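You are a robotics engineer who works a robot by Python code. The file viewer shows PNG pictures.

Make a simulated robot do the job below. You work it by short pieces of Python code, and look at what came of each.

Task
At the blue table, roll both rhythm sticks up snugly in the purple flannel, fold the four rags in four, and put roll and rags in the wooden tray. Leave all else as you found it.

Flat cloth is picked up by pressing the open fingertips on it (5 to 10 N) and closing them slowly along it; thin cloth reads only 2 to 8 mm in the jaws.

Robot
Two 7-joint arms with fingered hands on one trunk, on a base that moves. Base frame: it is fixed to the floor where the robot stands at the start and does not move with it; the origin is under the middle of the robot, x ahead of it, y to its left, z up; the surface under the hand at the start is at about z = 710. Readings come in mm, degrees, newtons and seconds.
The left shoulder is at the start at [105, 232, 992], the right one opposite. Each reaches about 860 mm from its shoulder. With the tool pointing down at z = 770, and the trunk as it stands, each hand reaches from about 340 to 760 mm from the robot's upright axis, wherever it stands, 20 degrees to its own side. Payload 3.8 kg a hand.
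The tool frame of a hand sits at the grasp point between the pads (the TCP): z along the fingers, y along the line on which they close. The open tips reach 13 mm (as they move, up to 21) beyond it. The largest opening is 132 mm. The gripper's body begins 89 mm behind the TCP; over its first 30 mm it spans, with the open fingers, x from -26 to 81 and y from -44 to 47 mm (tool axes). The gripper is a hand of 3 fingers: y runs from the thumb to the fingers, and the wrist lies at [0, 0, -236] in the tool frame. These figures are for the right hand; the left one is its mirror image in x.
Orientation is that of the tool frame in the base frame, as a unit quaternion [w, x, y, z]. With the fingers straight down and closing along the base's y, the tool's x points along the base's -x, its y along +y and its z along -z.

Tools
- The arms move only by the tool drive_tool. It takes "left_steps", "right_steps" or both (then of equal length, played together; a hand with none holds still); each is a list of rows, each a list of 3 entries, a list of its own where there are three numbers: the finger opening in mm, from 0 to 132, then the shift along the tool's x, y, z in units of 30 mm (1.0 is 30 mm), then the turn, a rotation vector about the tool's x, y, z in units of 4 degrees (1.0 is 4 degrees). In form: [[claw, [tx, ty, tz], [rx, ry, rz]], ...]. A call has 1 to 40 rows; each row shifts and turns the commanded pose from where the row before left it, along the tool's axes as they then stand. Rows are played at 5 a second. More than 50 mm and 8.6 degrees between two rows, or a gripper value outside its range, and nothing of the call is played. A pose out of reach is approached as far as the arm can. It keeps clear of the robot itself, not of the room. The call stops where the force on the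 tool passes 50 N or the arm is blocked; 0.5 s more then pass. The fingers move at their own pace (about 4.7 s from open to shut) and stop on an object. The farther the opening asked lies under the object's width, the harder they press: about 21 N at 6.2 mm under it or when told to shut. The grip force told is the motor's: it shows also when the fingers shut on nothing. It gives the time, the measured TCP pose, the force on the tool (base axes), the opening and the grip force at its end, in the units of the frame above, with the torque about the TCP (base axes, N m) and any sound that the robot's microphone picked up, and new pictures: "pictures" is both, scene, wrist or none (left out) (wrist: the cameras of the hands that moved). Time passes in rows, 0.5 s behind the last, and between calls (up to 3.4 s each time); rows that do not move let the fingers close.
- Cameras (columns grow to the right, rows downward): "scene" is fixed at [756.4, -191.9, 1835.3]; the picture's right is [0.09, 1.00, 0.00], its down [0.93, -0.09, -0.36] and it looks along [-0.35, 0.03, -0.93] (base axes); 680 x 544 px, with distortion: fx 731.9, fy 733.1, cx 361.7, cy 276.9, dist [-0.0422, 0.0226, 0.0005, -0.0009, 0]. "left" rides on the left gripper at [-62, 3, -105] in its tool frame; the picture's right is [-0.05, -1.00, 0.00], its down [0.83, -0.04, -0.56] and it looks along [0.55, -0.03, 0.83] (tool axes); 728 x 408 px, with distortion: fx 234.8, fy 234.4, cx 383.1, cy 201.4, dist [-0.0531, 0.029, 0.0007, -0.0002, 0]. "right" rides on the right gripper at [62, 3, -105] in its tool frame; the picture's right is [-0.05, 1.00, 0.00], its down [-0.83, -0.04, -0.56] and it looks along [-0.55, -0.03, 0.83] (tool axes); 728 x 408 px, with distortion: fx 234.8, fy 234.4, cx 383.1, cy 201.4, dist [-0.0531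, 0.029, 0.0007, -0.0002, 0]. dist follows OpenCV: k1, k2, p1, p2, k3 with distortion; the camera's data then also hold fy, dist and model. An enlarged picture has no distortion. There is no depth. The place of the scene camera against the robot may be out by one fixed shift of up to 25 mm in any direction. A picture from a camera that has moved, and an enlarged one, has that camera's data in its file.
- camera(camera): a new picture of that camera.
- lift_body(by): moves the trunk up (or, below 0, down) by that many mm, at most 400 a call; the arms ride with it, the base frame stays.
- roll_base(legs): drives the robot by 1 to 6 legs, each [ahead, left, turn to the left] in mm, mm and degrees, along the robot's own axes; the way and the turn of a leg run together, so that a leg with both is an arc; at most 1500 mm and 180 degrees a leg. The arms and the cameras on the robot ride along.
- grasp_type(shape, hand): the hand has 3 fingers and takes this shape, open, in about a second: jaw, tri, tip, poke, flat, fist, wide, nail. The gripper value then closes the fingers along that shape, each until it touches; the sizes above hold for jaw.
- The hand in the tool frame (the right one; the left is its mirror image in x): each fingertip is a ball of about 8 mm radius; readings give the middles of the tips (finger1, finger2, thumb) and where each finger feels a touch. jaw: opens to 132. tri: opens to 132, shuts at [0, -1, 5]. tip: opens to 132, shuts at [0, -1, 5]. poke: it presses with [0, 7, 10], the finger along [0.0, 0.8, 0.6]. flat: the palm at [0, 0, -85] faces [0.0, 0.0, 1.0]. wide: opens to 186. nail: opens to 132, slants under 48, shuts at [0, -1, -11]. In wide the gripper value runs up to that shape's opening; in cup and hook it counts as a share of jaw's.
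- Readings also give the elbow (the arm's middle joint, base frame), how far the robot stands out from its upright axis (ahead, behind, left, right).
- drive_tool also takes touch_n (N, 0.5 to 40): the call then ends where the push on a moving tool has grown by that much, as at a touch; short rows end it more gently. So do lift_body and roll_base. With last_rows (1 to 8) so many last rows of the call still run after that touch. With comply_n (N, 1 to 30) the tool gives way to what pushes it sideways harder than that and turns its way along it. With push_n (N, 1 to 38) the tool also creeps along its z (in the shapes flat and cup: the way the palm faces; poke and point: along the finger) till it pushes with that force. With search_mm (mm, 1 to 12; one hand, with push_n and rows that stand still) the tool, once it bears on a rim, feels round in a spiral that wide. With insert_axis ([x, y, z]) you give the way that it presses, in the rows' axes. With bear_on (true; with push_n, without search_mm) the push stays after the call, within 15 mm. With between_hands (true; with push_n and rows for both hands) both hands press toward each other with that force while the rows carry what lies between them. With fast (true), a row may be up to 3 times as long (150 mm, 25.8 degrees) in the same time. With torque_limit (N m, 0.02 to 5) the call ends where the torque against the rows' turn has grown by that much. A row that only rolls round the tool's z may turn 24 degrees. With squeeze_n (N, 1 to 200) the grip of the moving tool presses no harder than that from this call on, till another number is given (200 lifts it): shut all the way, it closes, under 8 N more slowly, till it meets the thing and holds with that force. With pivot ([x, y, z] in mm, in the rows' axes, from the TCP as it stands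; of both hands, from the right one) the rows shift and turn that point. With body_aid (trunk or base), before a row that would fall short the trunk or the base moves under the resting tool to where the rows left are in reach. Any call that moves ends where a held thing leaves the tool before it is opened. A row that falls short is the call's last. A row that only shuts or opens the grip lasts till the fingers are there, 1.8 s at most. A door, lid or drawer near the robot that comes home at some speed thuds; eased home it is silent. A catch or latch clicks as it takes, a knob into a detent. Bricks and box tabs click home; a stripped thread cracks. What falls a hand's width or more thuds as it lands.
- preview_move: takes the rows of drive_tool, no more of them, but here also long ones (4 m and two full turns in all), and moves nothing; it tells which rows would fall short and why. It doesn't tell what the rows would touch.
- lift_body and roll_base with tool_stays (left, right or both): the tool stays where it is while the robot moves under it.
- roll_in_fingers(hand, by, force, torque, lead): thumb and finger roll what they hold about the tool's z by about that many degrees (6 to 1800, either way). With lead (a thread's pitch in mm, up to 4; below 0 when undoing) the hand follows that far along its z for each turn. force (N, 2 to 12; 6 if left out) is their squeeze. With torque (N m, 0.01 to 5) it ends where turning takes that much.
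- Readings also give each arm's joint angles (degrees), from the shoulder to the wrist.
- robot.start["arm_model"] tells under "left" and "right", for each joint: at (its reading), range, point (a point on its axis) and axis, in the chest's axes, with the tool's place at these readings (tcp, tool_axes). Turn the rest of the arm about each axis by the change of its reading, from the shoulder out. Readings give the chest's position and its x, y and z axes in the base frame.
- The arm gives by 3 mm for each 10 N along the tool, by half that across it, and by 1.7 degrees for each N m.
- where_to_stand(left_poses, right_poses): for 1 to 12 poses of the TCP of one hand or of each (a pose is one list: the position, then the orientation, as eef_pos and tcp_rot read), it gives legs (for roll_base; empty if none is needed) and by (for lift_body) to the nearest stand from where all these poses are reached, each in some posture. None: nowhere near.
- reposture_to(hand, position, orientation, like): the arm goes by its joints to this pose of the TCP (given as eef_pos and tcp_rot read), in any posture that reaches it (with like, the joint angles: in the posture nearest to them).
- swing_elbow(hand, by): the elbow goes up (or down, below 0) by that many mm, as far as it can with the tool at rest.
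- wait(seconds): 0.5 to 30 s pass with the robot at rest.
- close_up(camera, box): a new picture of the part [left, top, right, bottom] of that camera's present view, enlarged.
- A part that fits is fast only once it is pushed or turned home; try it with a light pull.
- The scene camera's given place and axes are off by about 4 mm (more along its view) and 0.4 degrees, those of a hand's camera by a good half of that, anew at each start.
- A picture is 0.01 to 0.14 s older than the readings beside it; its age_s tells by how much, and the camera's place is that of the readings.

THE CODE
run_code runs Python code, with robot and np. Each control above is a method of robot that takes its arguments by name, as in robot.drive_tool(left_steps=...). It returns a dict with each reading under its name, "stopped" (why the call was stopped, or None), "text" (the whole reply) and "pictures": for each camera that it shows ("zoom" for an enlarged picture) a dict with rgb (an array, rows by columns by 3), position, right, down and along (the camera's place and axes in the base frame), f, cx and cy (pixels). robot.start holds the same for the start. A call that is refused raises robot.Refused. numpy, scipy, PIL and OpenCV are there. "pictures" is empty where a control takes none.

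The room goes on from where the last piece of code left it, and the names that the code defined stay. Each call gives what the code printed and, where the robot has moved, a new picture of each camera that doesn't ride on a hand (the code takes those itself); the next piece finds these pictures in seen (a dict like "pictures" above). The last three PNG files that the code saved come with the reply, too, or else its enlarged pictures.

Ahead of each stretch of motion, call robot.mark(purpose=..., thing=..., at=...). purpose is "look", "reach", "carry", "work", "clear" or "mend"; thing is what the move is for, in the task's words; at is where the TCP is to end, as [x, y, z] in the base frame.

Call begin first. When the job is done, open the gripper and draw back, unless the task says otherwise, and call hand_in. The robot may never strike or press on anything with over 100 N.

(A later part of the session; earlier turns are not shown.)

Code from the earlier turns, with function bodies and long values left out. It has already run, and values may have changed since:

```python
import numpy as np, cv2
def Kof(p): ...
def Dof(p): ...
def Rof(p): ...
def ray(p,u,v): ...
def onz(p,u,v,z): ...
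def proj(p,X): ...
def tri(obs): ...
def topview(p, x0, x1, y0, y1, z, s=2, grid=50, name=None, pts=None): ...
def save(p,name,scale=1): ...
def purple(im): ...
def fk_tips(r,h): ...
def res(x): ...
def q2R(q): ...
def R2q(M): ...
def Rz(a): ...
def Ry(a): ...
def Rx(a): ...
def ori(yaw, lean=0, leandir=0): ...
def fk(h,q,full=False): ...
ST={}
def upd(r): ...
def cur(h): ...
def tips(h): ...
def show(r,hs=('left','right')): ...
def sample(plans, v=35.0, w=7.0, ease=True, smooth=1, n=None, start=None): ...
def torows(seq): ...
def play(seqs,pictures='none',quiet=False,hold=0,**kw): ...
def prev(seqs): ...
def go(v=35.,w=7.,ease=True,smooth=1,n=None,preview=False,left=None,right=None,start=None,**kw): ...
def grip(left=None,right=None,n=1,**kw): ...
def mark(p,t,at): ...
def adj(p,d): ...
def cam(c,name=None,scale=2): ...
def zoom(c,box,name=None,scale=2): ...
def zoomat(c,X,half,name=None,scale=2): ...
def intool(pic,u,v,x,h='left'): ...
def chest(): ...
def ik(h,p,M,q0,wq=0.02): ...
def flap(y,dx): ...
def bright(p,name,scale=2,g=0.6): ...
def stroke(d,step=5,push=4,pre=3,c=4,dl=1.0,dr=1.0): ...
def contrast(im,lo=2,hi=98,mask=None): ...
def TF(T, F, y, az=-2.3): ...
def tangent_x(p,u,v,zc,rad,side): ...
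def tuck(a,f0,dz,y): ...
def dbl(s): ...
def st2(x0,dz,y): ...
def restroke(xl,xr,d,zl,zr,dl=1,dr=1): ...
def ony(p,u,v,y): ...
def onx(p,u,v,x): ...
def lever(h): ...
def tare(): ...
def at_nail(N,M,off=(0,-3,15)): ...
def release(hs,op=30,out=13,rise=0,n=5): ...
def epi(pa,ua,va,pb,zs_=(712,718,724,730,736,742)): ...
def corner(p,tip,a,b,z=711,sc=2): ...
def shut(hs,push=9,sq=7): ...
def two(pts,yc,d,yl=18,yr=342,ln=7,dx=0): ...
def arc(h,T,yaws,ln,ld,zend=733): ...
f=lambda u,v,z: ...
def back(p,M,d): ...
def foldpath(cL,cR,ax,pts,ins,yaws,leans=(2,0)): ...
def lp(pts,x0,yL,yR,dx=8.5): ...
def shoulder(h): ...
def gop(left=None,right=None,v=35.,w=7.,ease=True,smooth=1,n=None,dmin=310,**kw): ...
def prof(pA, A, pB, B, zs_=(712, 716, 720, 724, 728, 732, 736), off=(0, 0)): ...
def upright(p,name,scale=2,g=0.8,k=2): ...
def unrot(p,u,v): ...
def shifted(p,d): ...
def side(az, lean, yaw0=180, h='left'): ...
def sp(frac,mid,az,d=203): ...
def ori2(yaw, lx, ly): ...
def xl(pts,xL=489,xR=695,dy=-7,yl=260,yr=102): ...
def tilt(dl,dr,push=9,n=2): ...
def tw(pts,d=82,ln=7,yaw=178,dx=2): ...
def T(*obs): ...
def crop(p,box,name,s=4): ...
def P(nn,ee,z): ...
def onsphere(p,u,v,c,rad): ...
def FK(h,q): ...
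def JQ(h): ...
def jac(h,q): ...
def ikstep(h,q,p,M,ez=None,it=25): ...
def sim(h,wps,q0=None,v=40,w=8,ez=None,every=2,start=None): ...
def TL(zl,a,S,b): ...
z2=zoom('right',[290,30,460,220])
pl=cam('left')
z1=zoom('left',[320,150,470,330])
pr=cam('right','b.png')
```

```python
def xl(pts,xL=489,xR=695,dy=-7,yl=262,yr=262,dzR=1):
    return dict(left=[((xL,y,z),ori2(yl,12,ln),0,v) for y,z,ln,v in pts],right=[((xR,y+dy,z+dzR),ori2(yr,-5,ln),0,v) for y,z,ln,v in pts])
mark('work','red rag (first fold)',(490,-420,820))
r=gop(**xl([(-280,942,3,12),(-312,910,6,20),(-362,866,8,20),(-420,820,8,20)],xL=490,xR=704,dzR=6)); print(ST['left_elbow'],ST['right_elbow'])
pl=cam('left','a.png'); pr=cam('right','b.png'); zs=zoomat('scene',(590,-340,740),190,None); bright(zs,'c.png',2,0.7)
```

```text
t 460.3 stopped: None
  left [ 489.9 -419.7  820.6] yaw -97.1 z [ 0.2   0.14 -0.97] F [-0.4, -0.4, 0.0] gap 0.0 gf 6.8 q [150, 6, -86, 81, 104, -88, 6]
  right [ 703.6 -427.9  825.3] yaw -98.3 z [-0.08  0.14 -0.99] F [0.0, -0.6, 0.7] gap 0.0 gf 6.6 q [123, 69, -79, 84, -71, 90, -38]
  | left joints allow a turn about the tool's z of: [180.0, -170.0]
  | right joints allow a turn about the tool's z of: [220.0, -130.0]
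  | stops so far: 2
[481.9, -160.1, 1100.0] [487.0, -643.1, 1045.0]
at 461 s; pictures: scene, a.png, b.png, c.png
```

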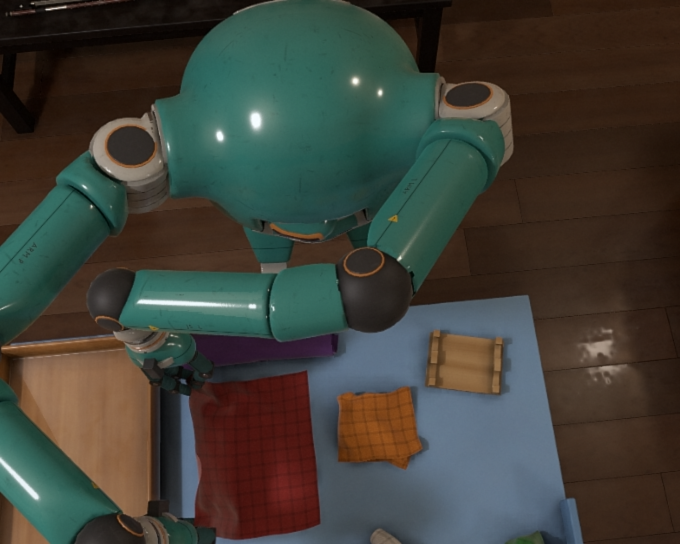

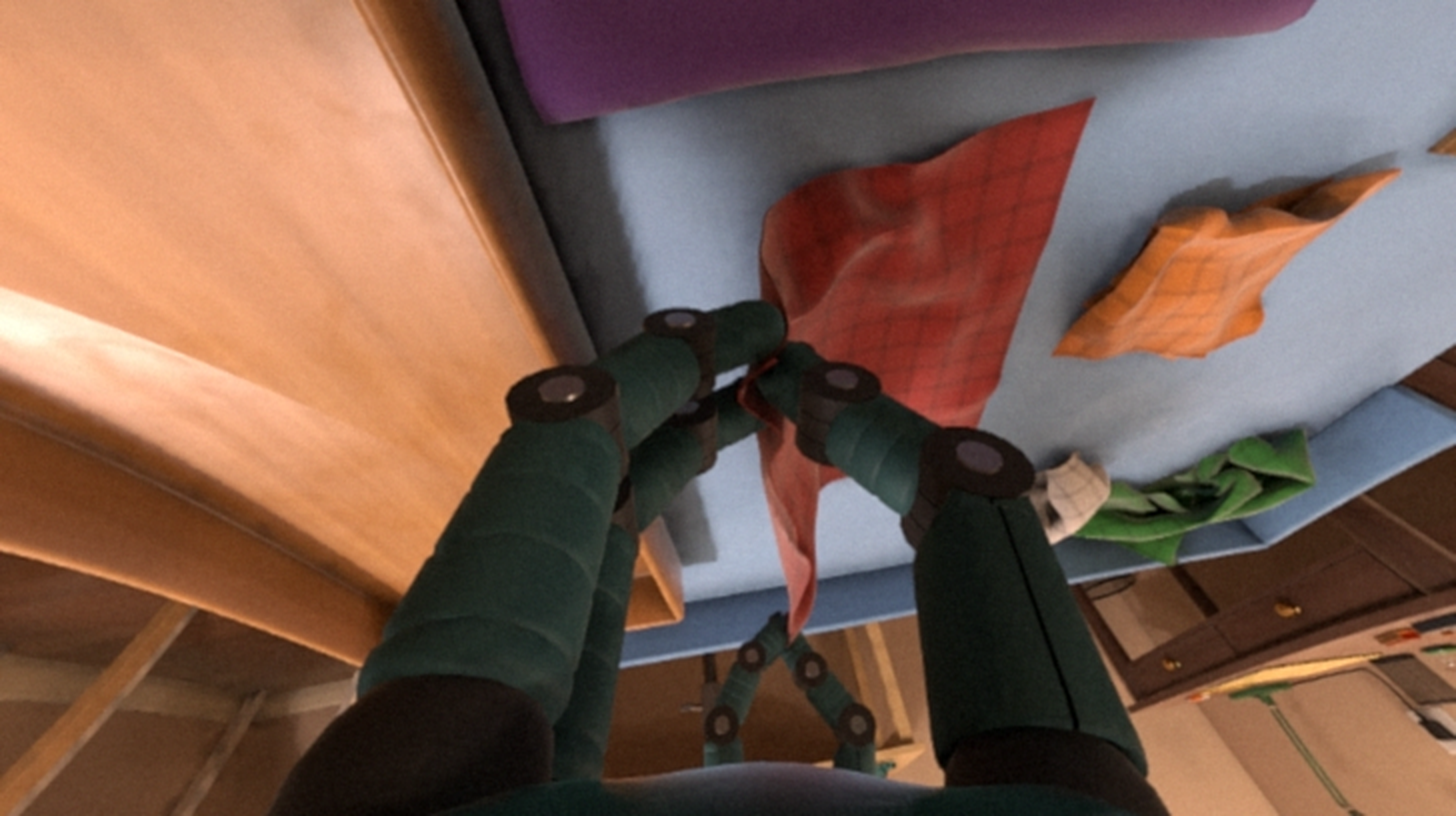

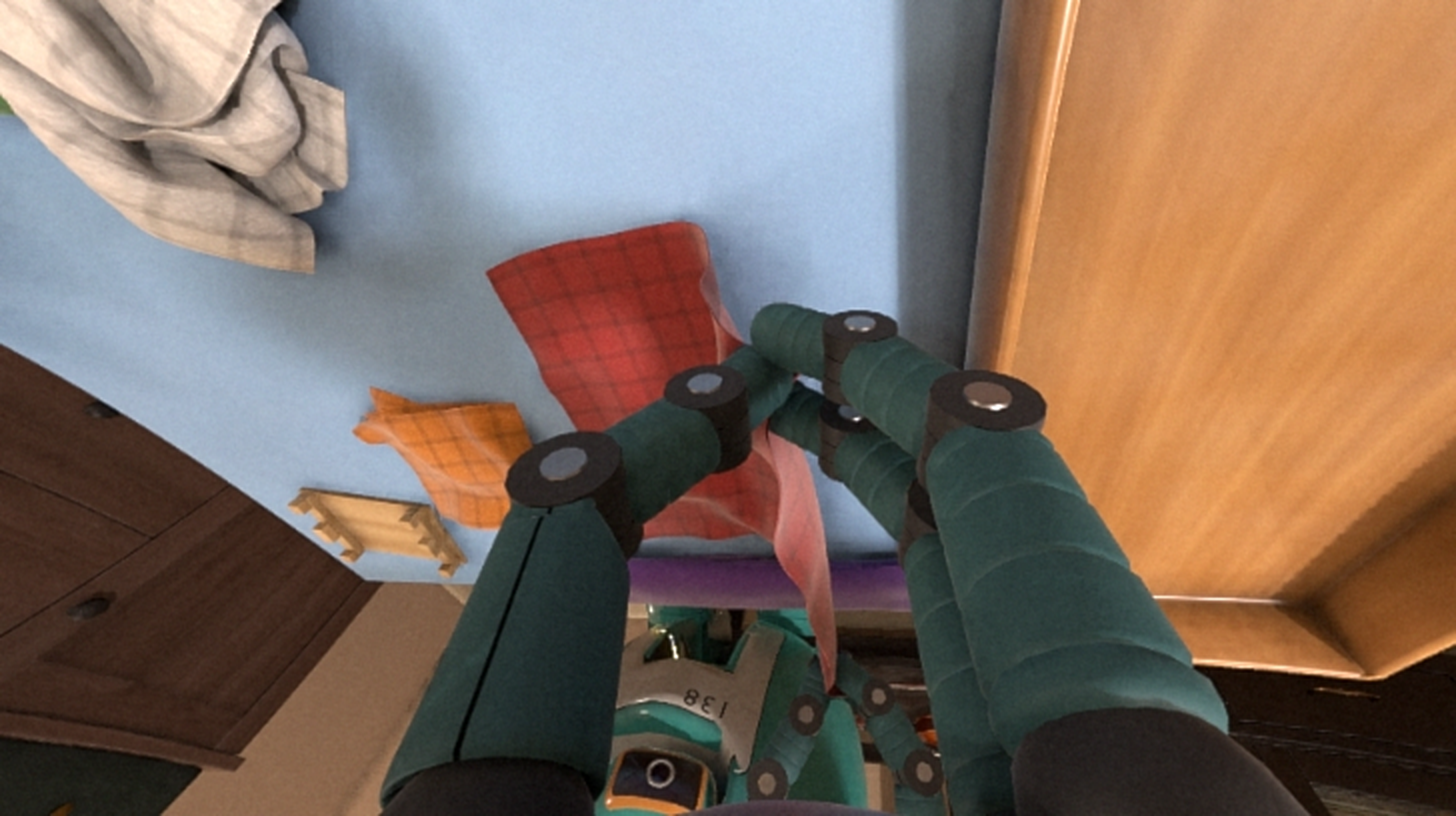

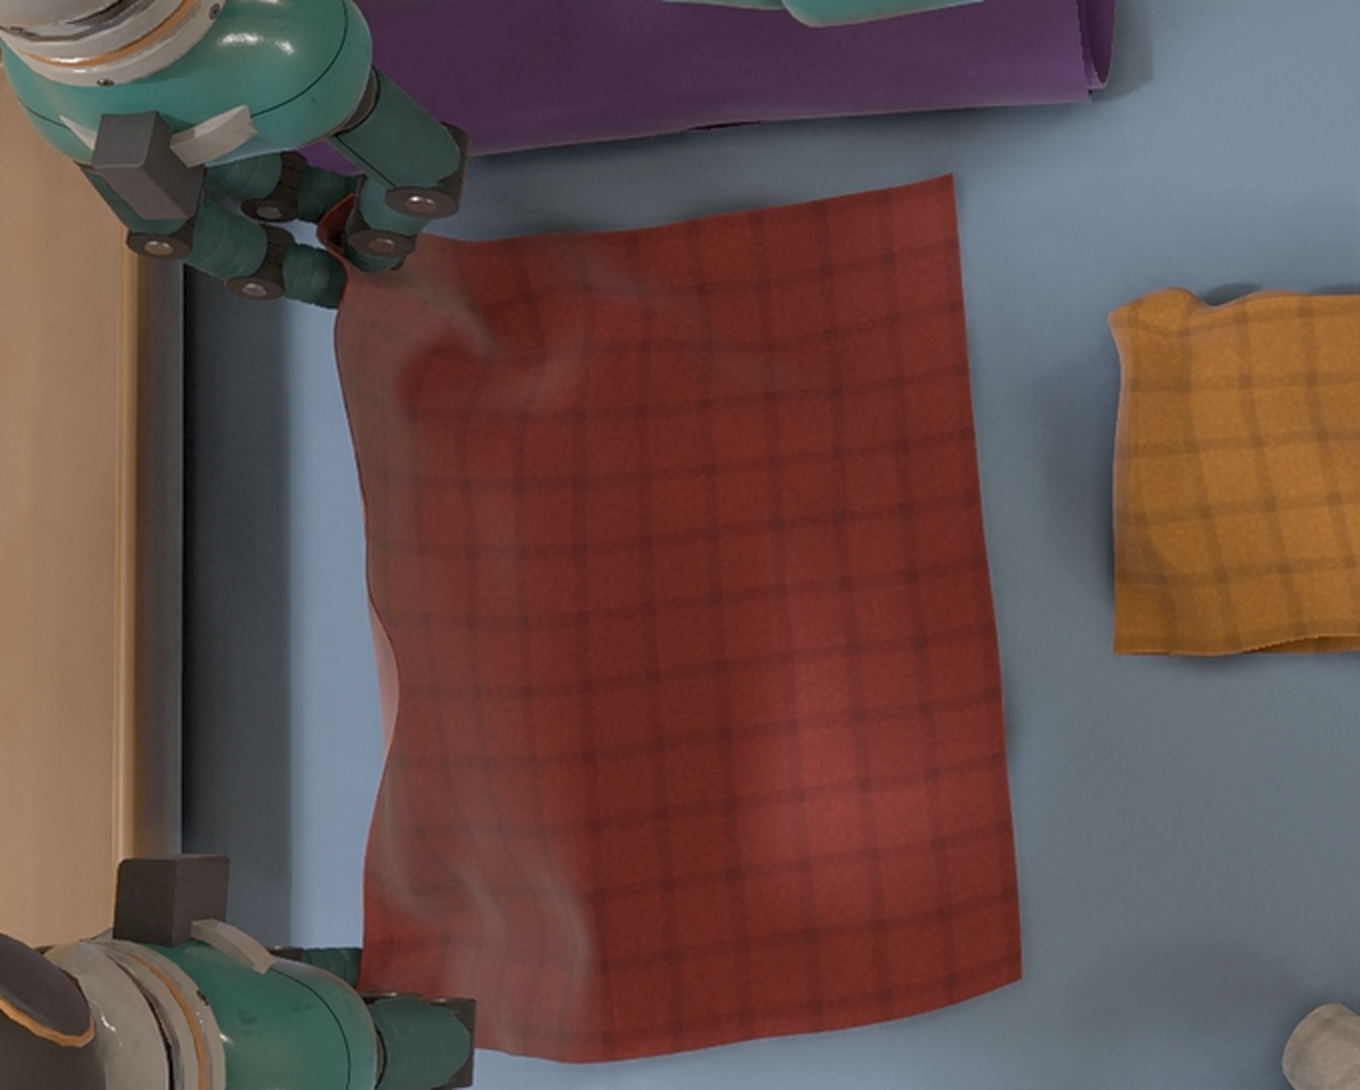

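```python
P_w3=pr
c1=onz(zs,952/2,174/2,710); c2=onz(zs,1022/2,977/2,710); print(c1.round(1),c2.round(1),np.linalg.norm(c1-c2))
for uv in [(990,575),(912,580),(846,585),(781,590),(716,597),(651,603),(587,612)]: print(onz(zs,uv[0]/2,uv[1]/2,710).round(1),end=' ')
print('\nL',onz(pl,1095/2,98/2,710).round(1),'R',onz(pr,486/2,272/2,711).round(1))
print(tips('left').round(1),tips('right').round(1))
z2=zoomat('right',(712,-405,770),90); bright(z2,'b.png',2,0.9)
```

```text
[ 465.8 -257.   710. ] [ 696.7 -255.1  710. ] 230.90432879356348
[ 585.5 -255.1  710. ] [ 584.5 -277.7  710. ] [ 584.  -296.9  710. ] [ 583.4 -315.7  710. ] [ 583.5 -334.6  710. ] [ 583.2 -353.5  710. ] [ 583.8 -372.   710. ] 
L [ 464.4 -263.1  710. ] R [ 706.7 -263.9  711. ]
[[ 479.3 -420.8  812.2]
 [ 502.3 -425.2  815.8]
 [ 490.8 -412.3  816.7]] [[ 714.4 -431.9  817.9]
 [ 690.2 -428.2  820.7]
 [ 703.5 -423.3  822.2]]
at 461 s; pictures: b.png
```

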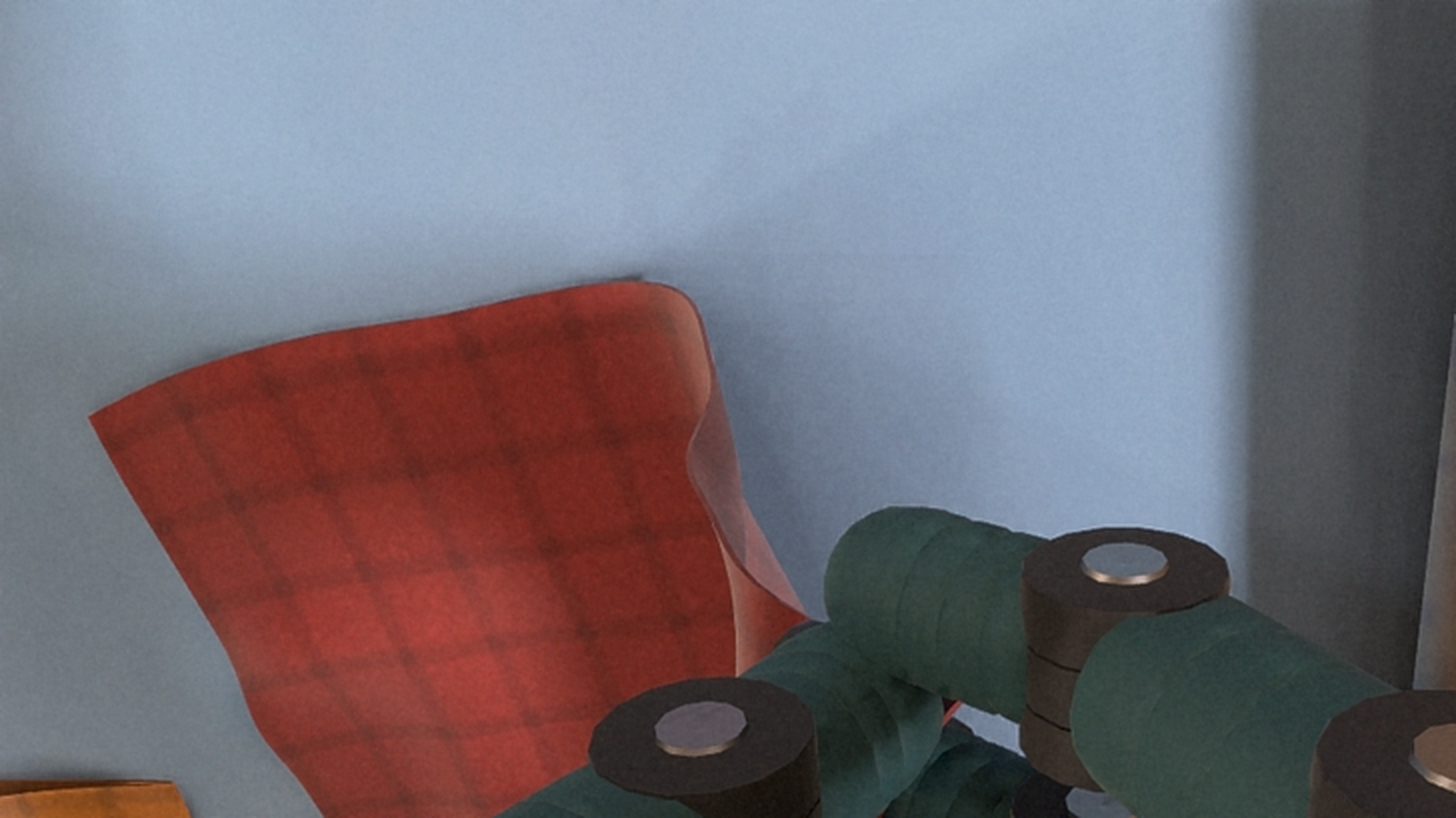

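```python
def xl(pts,xL=489,xR=695,dy=-7,yl=262,yr=262,lxL=8,lxR=-5):
    return dict(left=[((xL,y,z),ori2(yl,lxL,ln),0,v) for y,z,ln,v,dz in pts],right=[((xR,y+dy,z+dz),ori2(yr,lxR,ln),0,v) for y,z,ln,v,dz in pts])
mark('work','red rag (first fold)',(485,-277,734))
r=gop(**xl([(-404,809,4,14,6),(-374,805,-4,18,6),(-338,783,-15,18,5),(-305,757,-25,16,3),(-277,734,-30,12,1)],xL=485,xR=702,dy=0,yl=264,yr=264,lxL=7)); print(ST['left_elbow'],ST['right_elbow'])
pl=cam('left','a.png'); pr=cam('right','b.png'); zs=zoomat('scene',(590,-320,740),190,None); bright(zs,'c.png',2,0.7)
```

```text
t 463.6 stopped: None
  left [ 484.4 -276.3  733.9] yaw -98.2 z [ 0.11 -0.49 -0.86] F [-0.1, -0.6, -0.2] gap 0.0 gf 6.8 q [122, 52, -90, 135, 64, -52, 24]
  right [ 701.8 -276.3  735.8] yaw -95.6 z [-0.08 -0.49 -0.87] F [-0.2, -0.6, 0.3] gap 0.0 gf 7.1 q [128, 22, -95, 55, -87, 105, -25]
  | left joints allow a turn about the tool's z of: [290.0, -190.0]
  | right joints allow a turn about the tool's z of: [200.0, -140.0]
  | stops so far: 2
[532.0, 121.1, 1010.8] [546.0, -394.3, 1001.0]
at 464 s; pictures: scene, a.png, b.png, c.png
```

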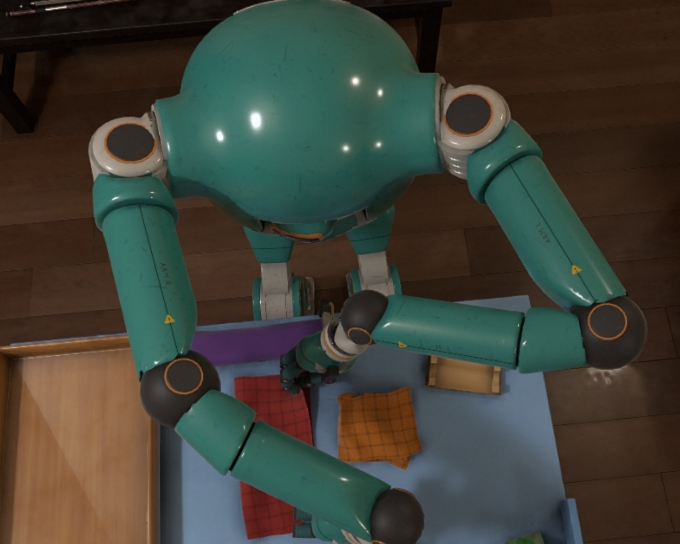

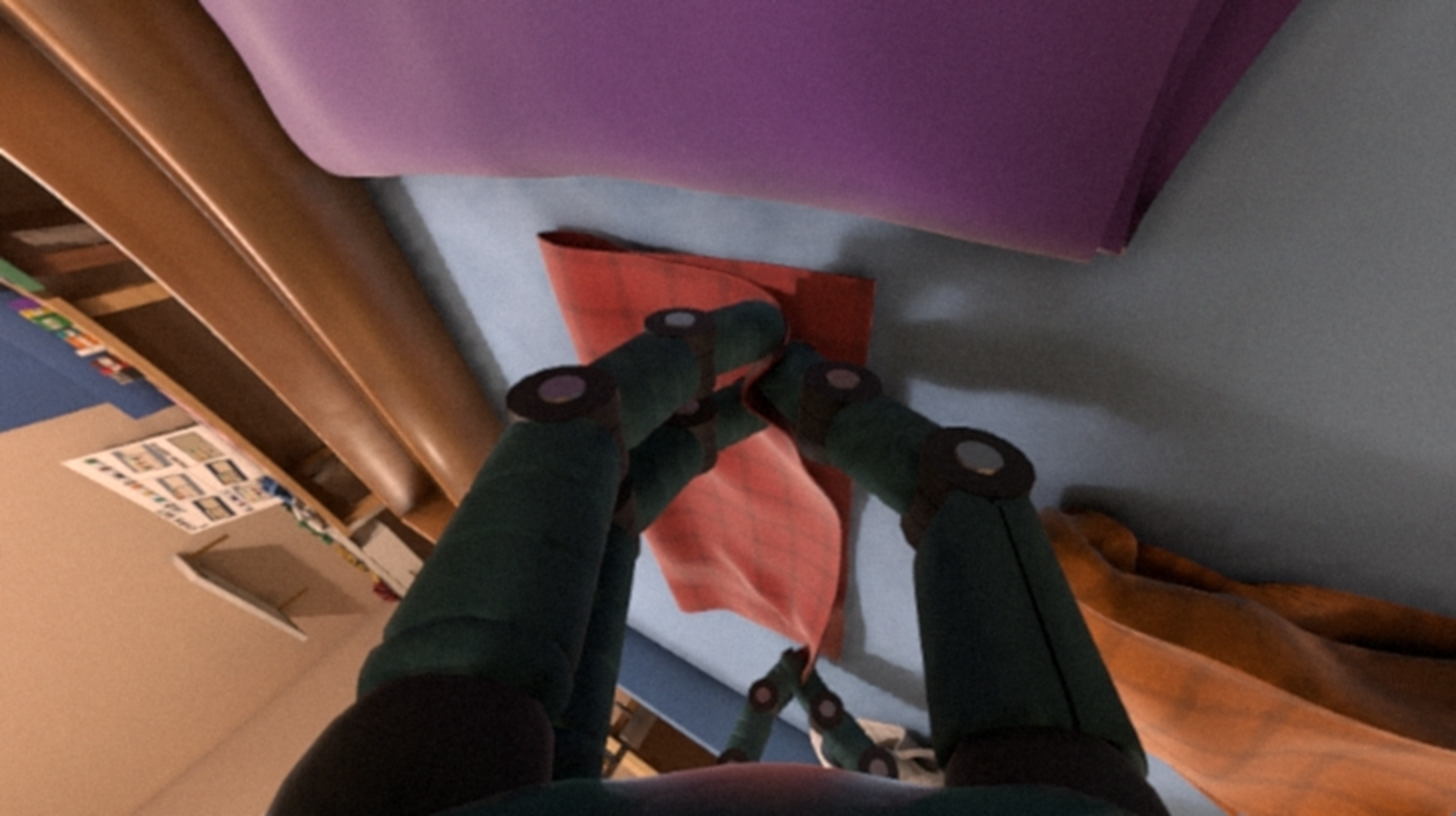

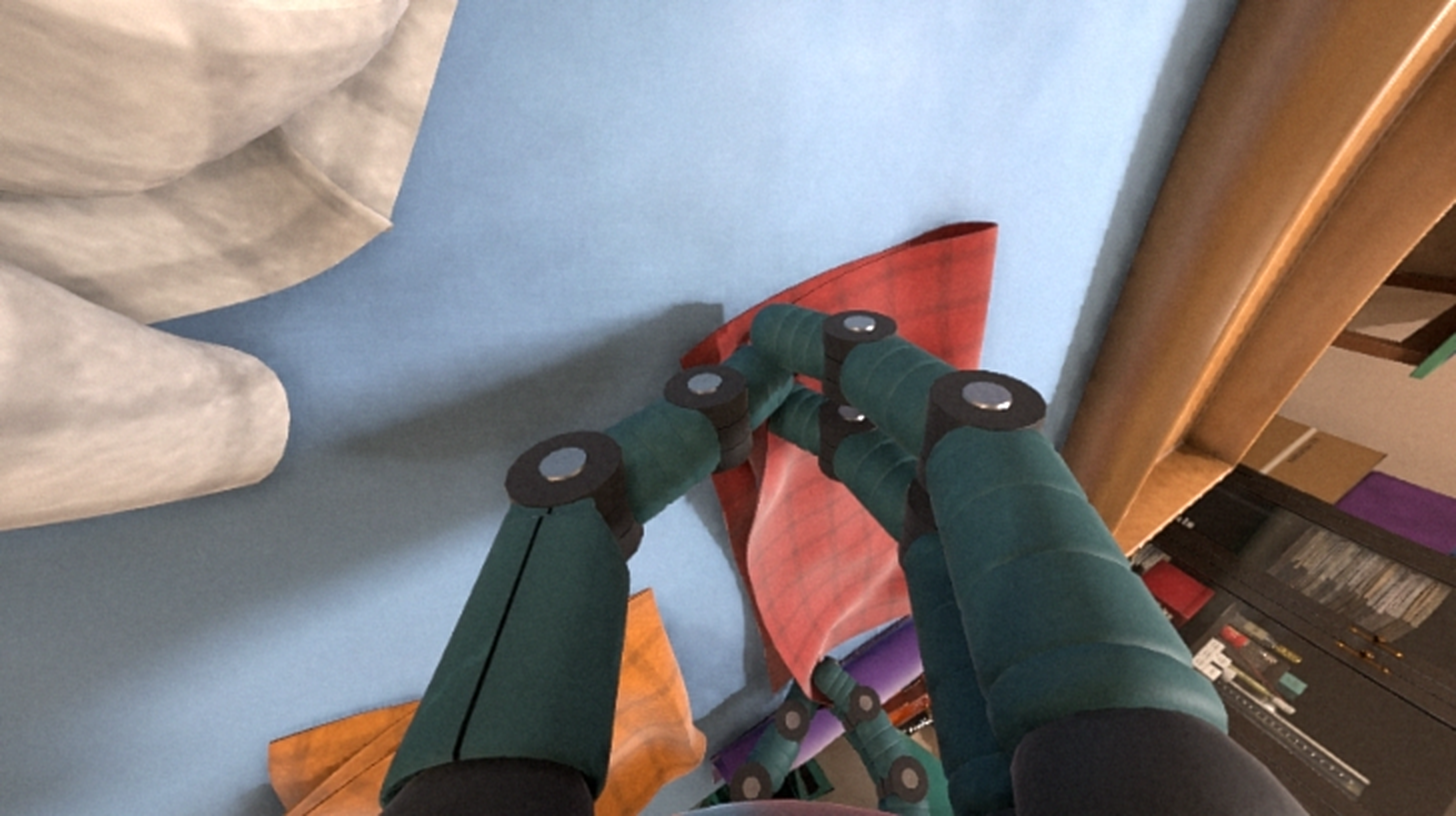

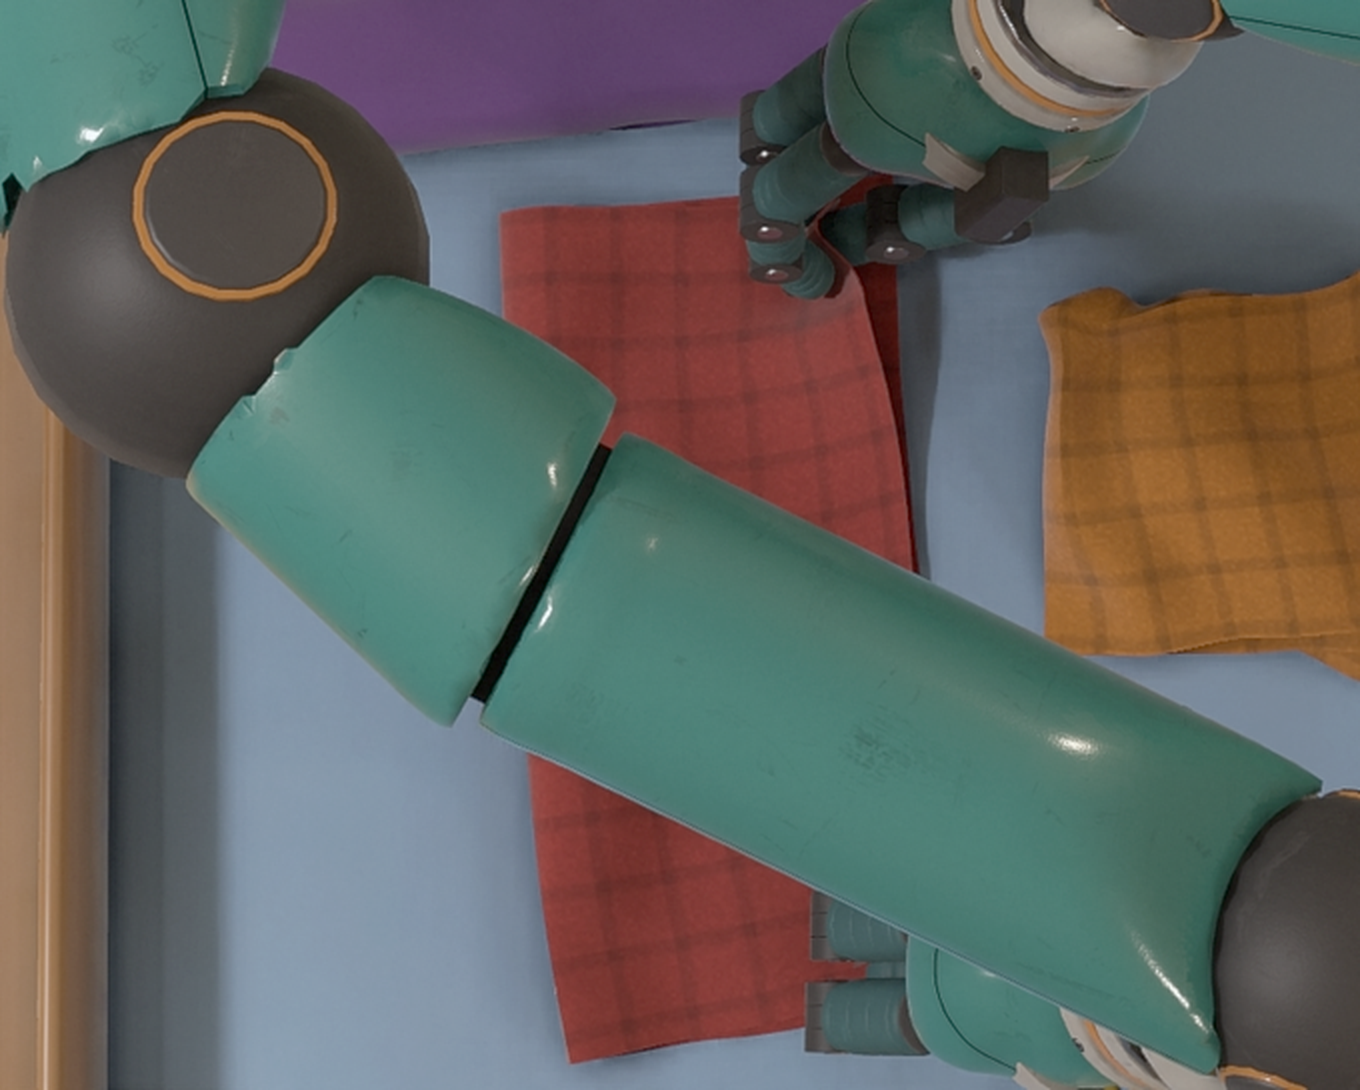

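```python
mark('clear','red rag (let go after first fold)',(565,-235,820))
L=[((485,-273,736),ori2(264,7,-30),0,8),((485,-271,739),ori2(264,7,-29),22,3),((485,-252,747),ori2(264,5,-25),22,14),((495,-238,778),ori2(252,3,-17),22,22),((565,-235,820),ori2(205,0,-9),50,30)]
R=[((702,-272,737),ori2(264,-5,-30),0,8),((702,-270,740),ori2(264,-5,-29),22,3),((702,-251,748),ori2(264,-5,-25),22,14),((695,-252,780),ori2(252,-4,-15),22,22),((635,-385,820),ori2(200,-2,6),50,30)]
r=gop(left=L,right=R,w=8); print(ST['left_elbow'],ST['right_elbow'])
pl=cam('left','a.png'); pr=cam('right','b.png'); zs=zoomat('scene',(590,-320,740),190,None); bright(zs,'c.png',2,0.7)
```

```text
t 466.7 stopped: None
  left [ 564.7 -236.1  820.6] yaw -155.2 z [-0.   -0.16 -0.99] F [-0.3, -0.5, 0.0] gap 50.5 gf 0.0 q [136, 51, -85, 111, 106, -74, -67]
  right [ 634.7 -385.1  819.3] yaw -160.2 z [-0.04  0.1  -0.99] F [-0.2, -0.6, 0.2] gap 50.2 gf 0.1 q [127, 72, -82, 106, -73, 83, 41]
  | left joints allow a turn about the tool's z of: [100.0, -260.0]
  | right joints allow a turn about the tool's z of: [130.0, -210.0]
  | stops so far: 2
[526.1, 96.9, 1083.0] [473.9, -654.8, 1061.0]
at 467 s; pictures: scene, a.png, b.png, c.png
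```

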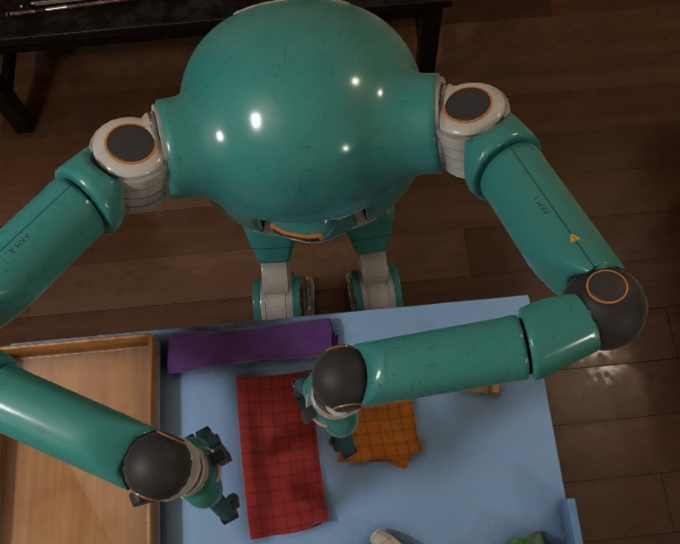

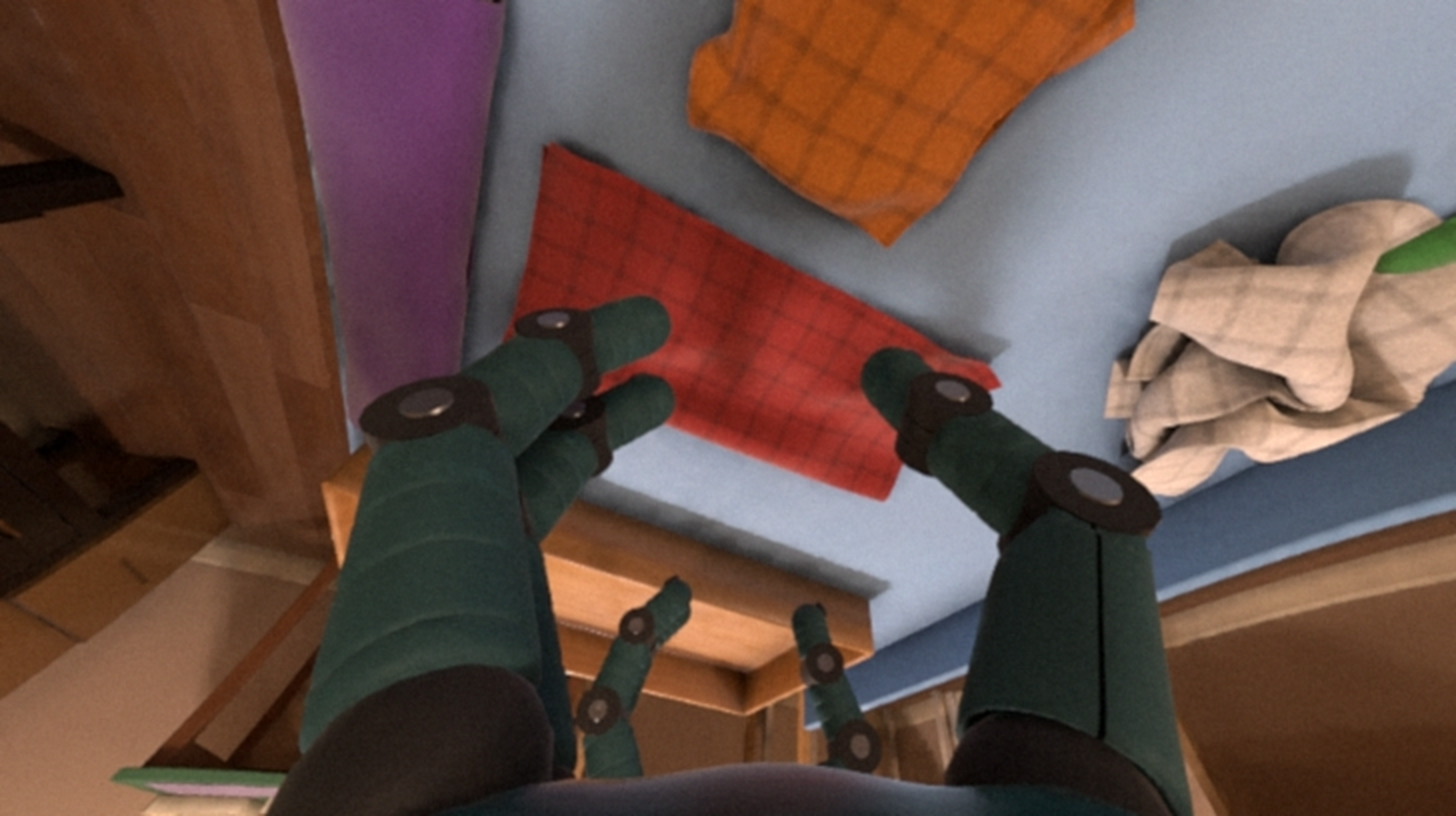

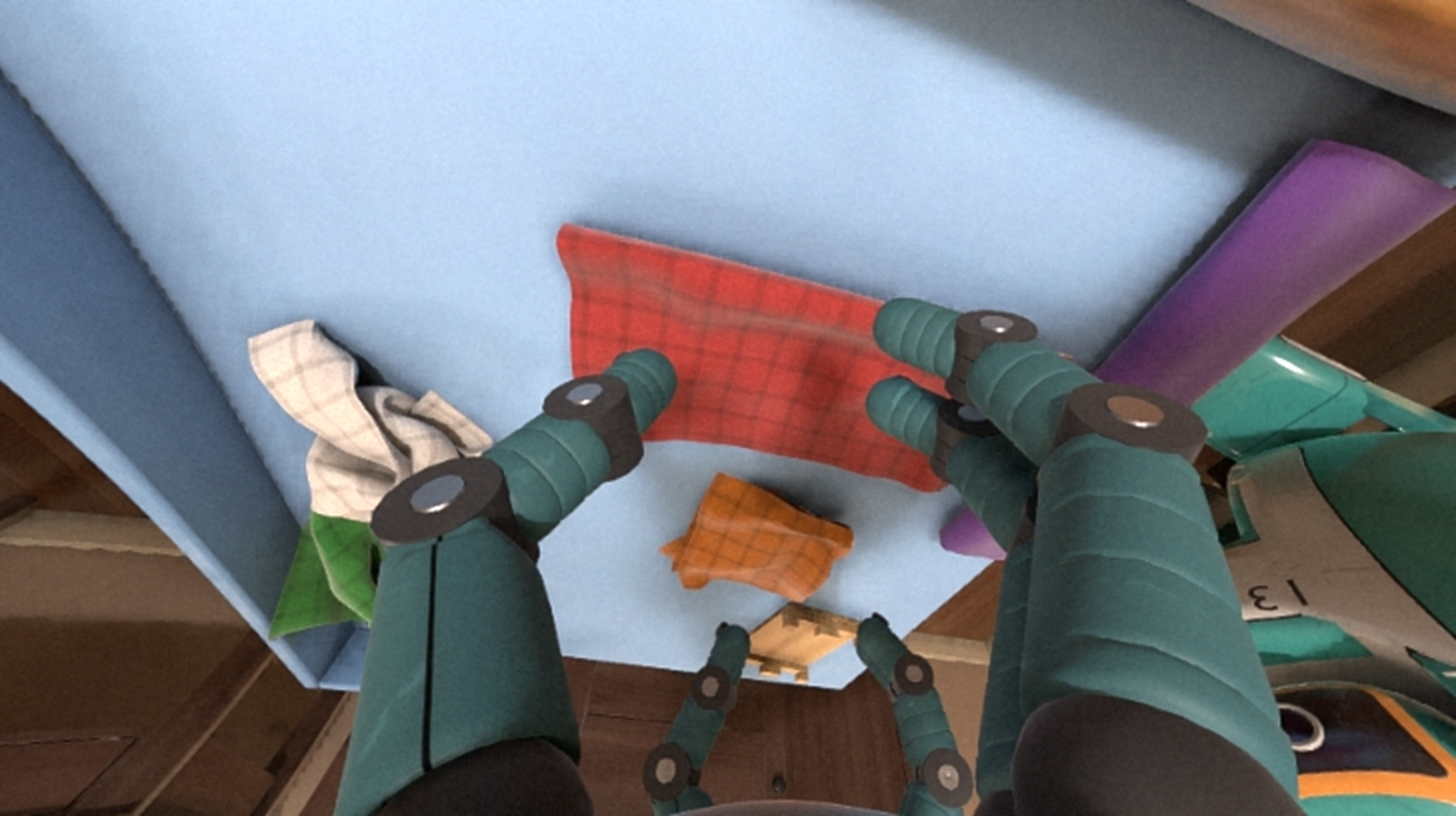

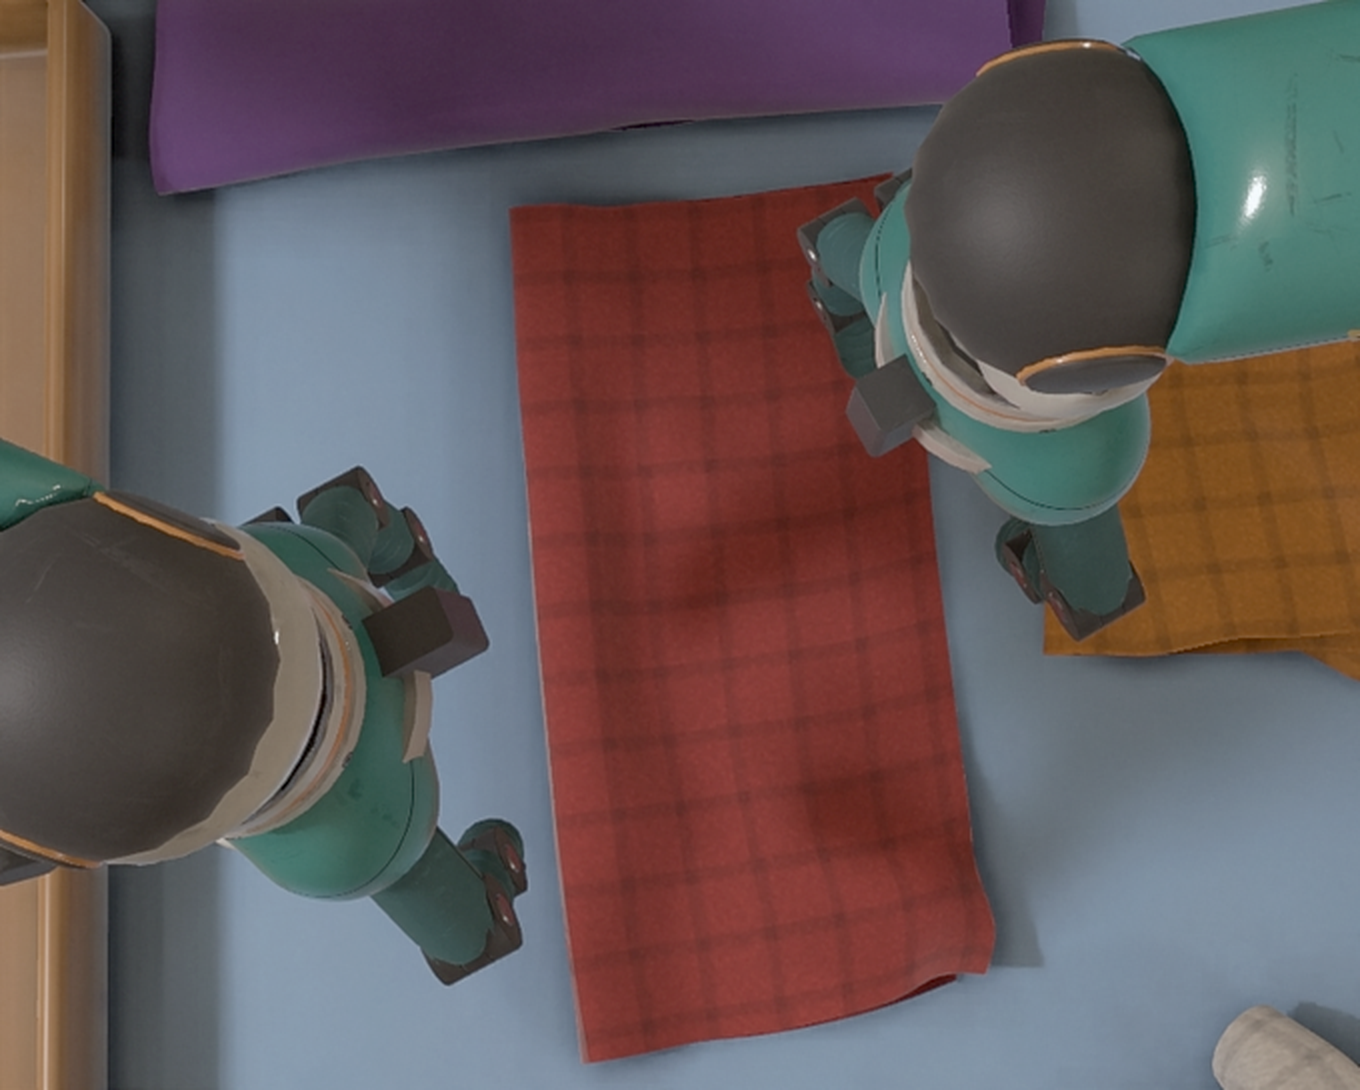

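```python
P_w4=pl;P_w5=pr
cs=[onz(zs,u/2,v/2,712) for u,v in [(510,209),(585,1063),(956,980),(890,175),(536,610),(942,585)]]
for c in cs: print(c.round(1))
print('L',onz(pl,548/2,143/2,711).round(1),onz(pl,886/2,500/2,713).round(1),'R',onz(pr,566/2,224/2,713).round(1))
mF=(cs[0]+cs[1])/2; mO=(cs[2]+cs[3])/2; print(mF,mO,np.degrees(np.arctan2(*(mO-mF)[1::-1])))
```

```text
[ 465.6 -368.3  712. ]
[ 708.4 -357.7  712. ]
[ 697.4 -253.8  712. ]
[ 467.1 -254.3  712. ]
[ 584.1 -365.8  712. ]
[ 589.2 -248.8  712. ]
L [ 464.8 -254.9  711. ] [ 720.  -369.7  713. ] R [ 718.2 -364.2  713. ]
[ 587.00752671 -363.00048344  712.        ] [ 582.24807241 -254.05938112  712.        ] 92.5015658996815
at 467 s; pictures: none, as the robot has not moved
```

```python
L=[((576,-260,785),ori2(188,-2,-7),50),((578,-271,727),ori2(182,-2.0,-6.3),50)]
R=[((596,-362,785),ori2(186,-1,7),50),((588,-354,728),ori2(182,-0.7,6.3),50)]
mark('reach','red rag (middle line for second fold)',(578,-271,727))
r=gop(left=L,right=R,v=24,w=8)
tare()
mark('work','red rag (pinch up the middle line)',(578,-271,724))
r=grip(left=50,right=50,n=4,push_n=8,squeeze_n=15)
print(lever('left'),'|',lever('right'))
pl=cam('left','a.png'); pr=cam('right','b.png'); zs=zoomat('scene',(590,-320,740),190,None); bright(zs,'c.png',2,0.7)
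```

```text
t 468.4 stopped: None
  left [ 578.7 -271.   726.4] yaw -178.4 z [-0.03 -0.11 -0.99] F [-0.3, -0.6, 0.1] gap 50.5 gf 0.1 q [128, 39, -90, 101, 98, -70, -91]
  right [ 588.2 -353.4  728.5] yaw -177.5 z [-0.01  0.11 -0.99] F [-0.4, -0.7, 0.2] gap 50.2 gf 0.2 q [121, 70, -88, 118, -85, 71, 71]
  | left joints allow a turn about the tool's z of: [80.0, -300.0]
  | right joints allow a turn about the tool's z of: [100.0, -240.0]
  | stops so far: 2
t 469.7 stopped: None
  left [ 579.  -270.8  724.4] yaw -178.3 z [-0.03 -0.11 -0.99] F [0.2, 1.1, 9.4] gap 50.2 gf 0.2 q [128, 39, -90, 101, 98, -70, -91]
  right [ 588.1 -353.1  725.6] yaw -177.5 z [-0.01  0.11 -0.99] F [-0.3, -2.1, 9.0] gap 50.4 gf 0.1 q [120, 70, -88, 118, -85, 71, 71]
  | left_mean force: [-0.29, 0.35, 6.22]
  | left_touch: [-, -, [-5.0, -38.6, 14.1]]
  | right_mean force: [-0.4, -1.71, 6.35]
  | right_touch: [[15.5, 32.8, 13.5], -, -]
  | left joints allow a turn about the tool's z of: [80.0, -300.0]
  | right joints allow a turn about the tool's z of: [100.0, -240.0]
  | stops so far: 2
Fz 9.4 lever y -8 x -10 | Fz 9.0 lever y 27 x 14
at 470 s; pictures: scene, a.png, b.png, c.png
```

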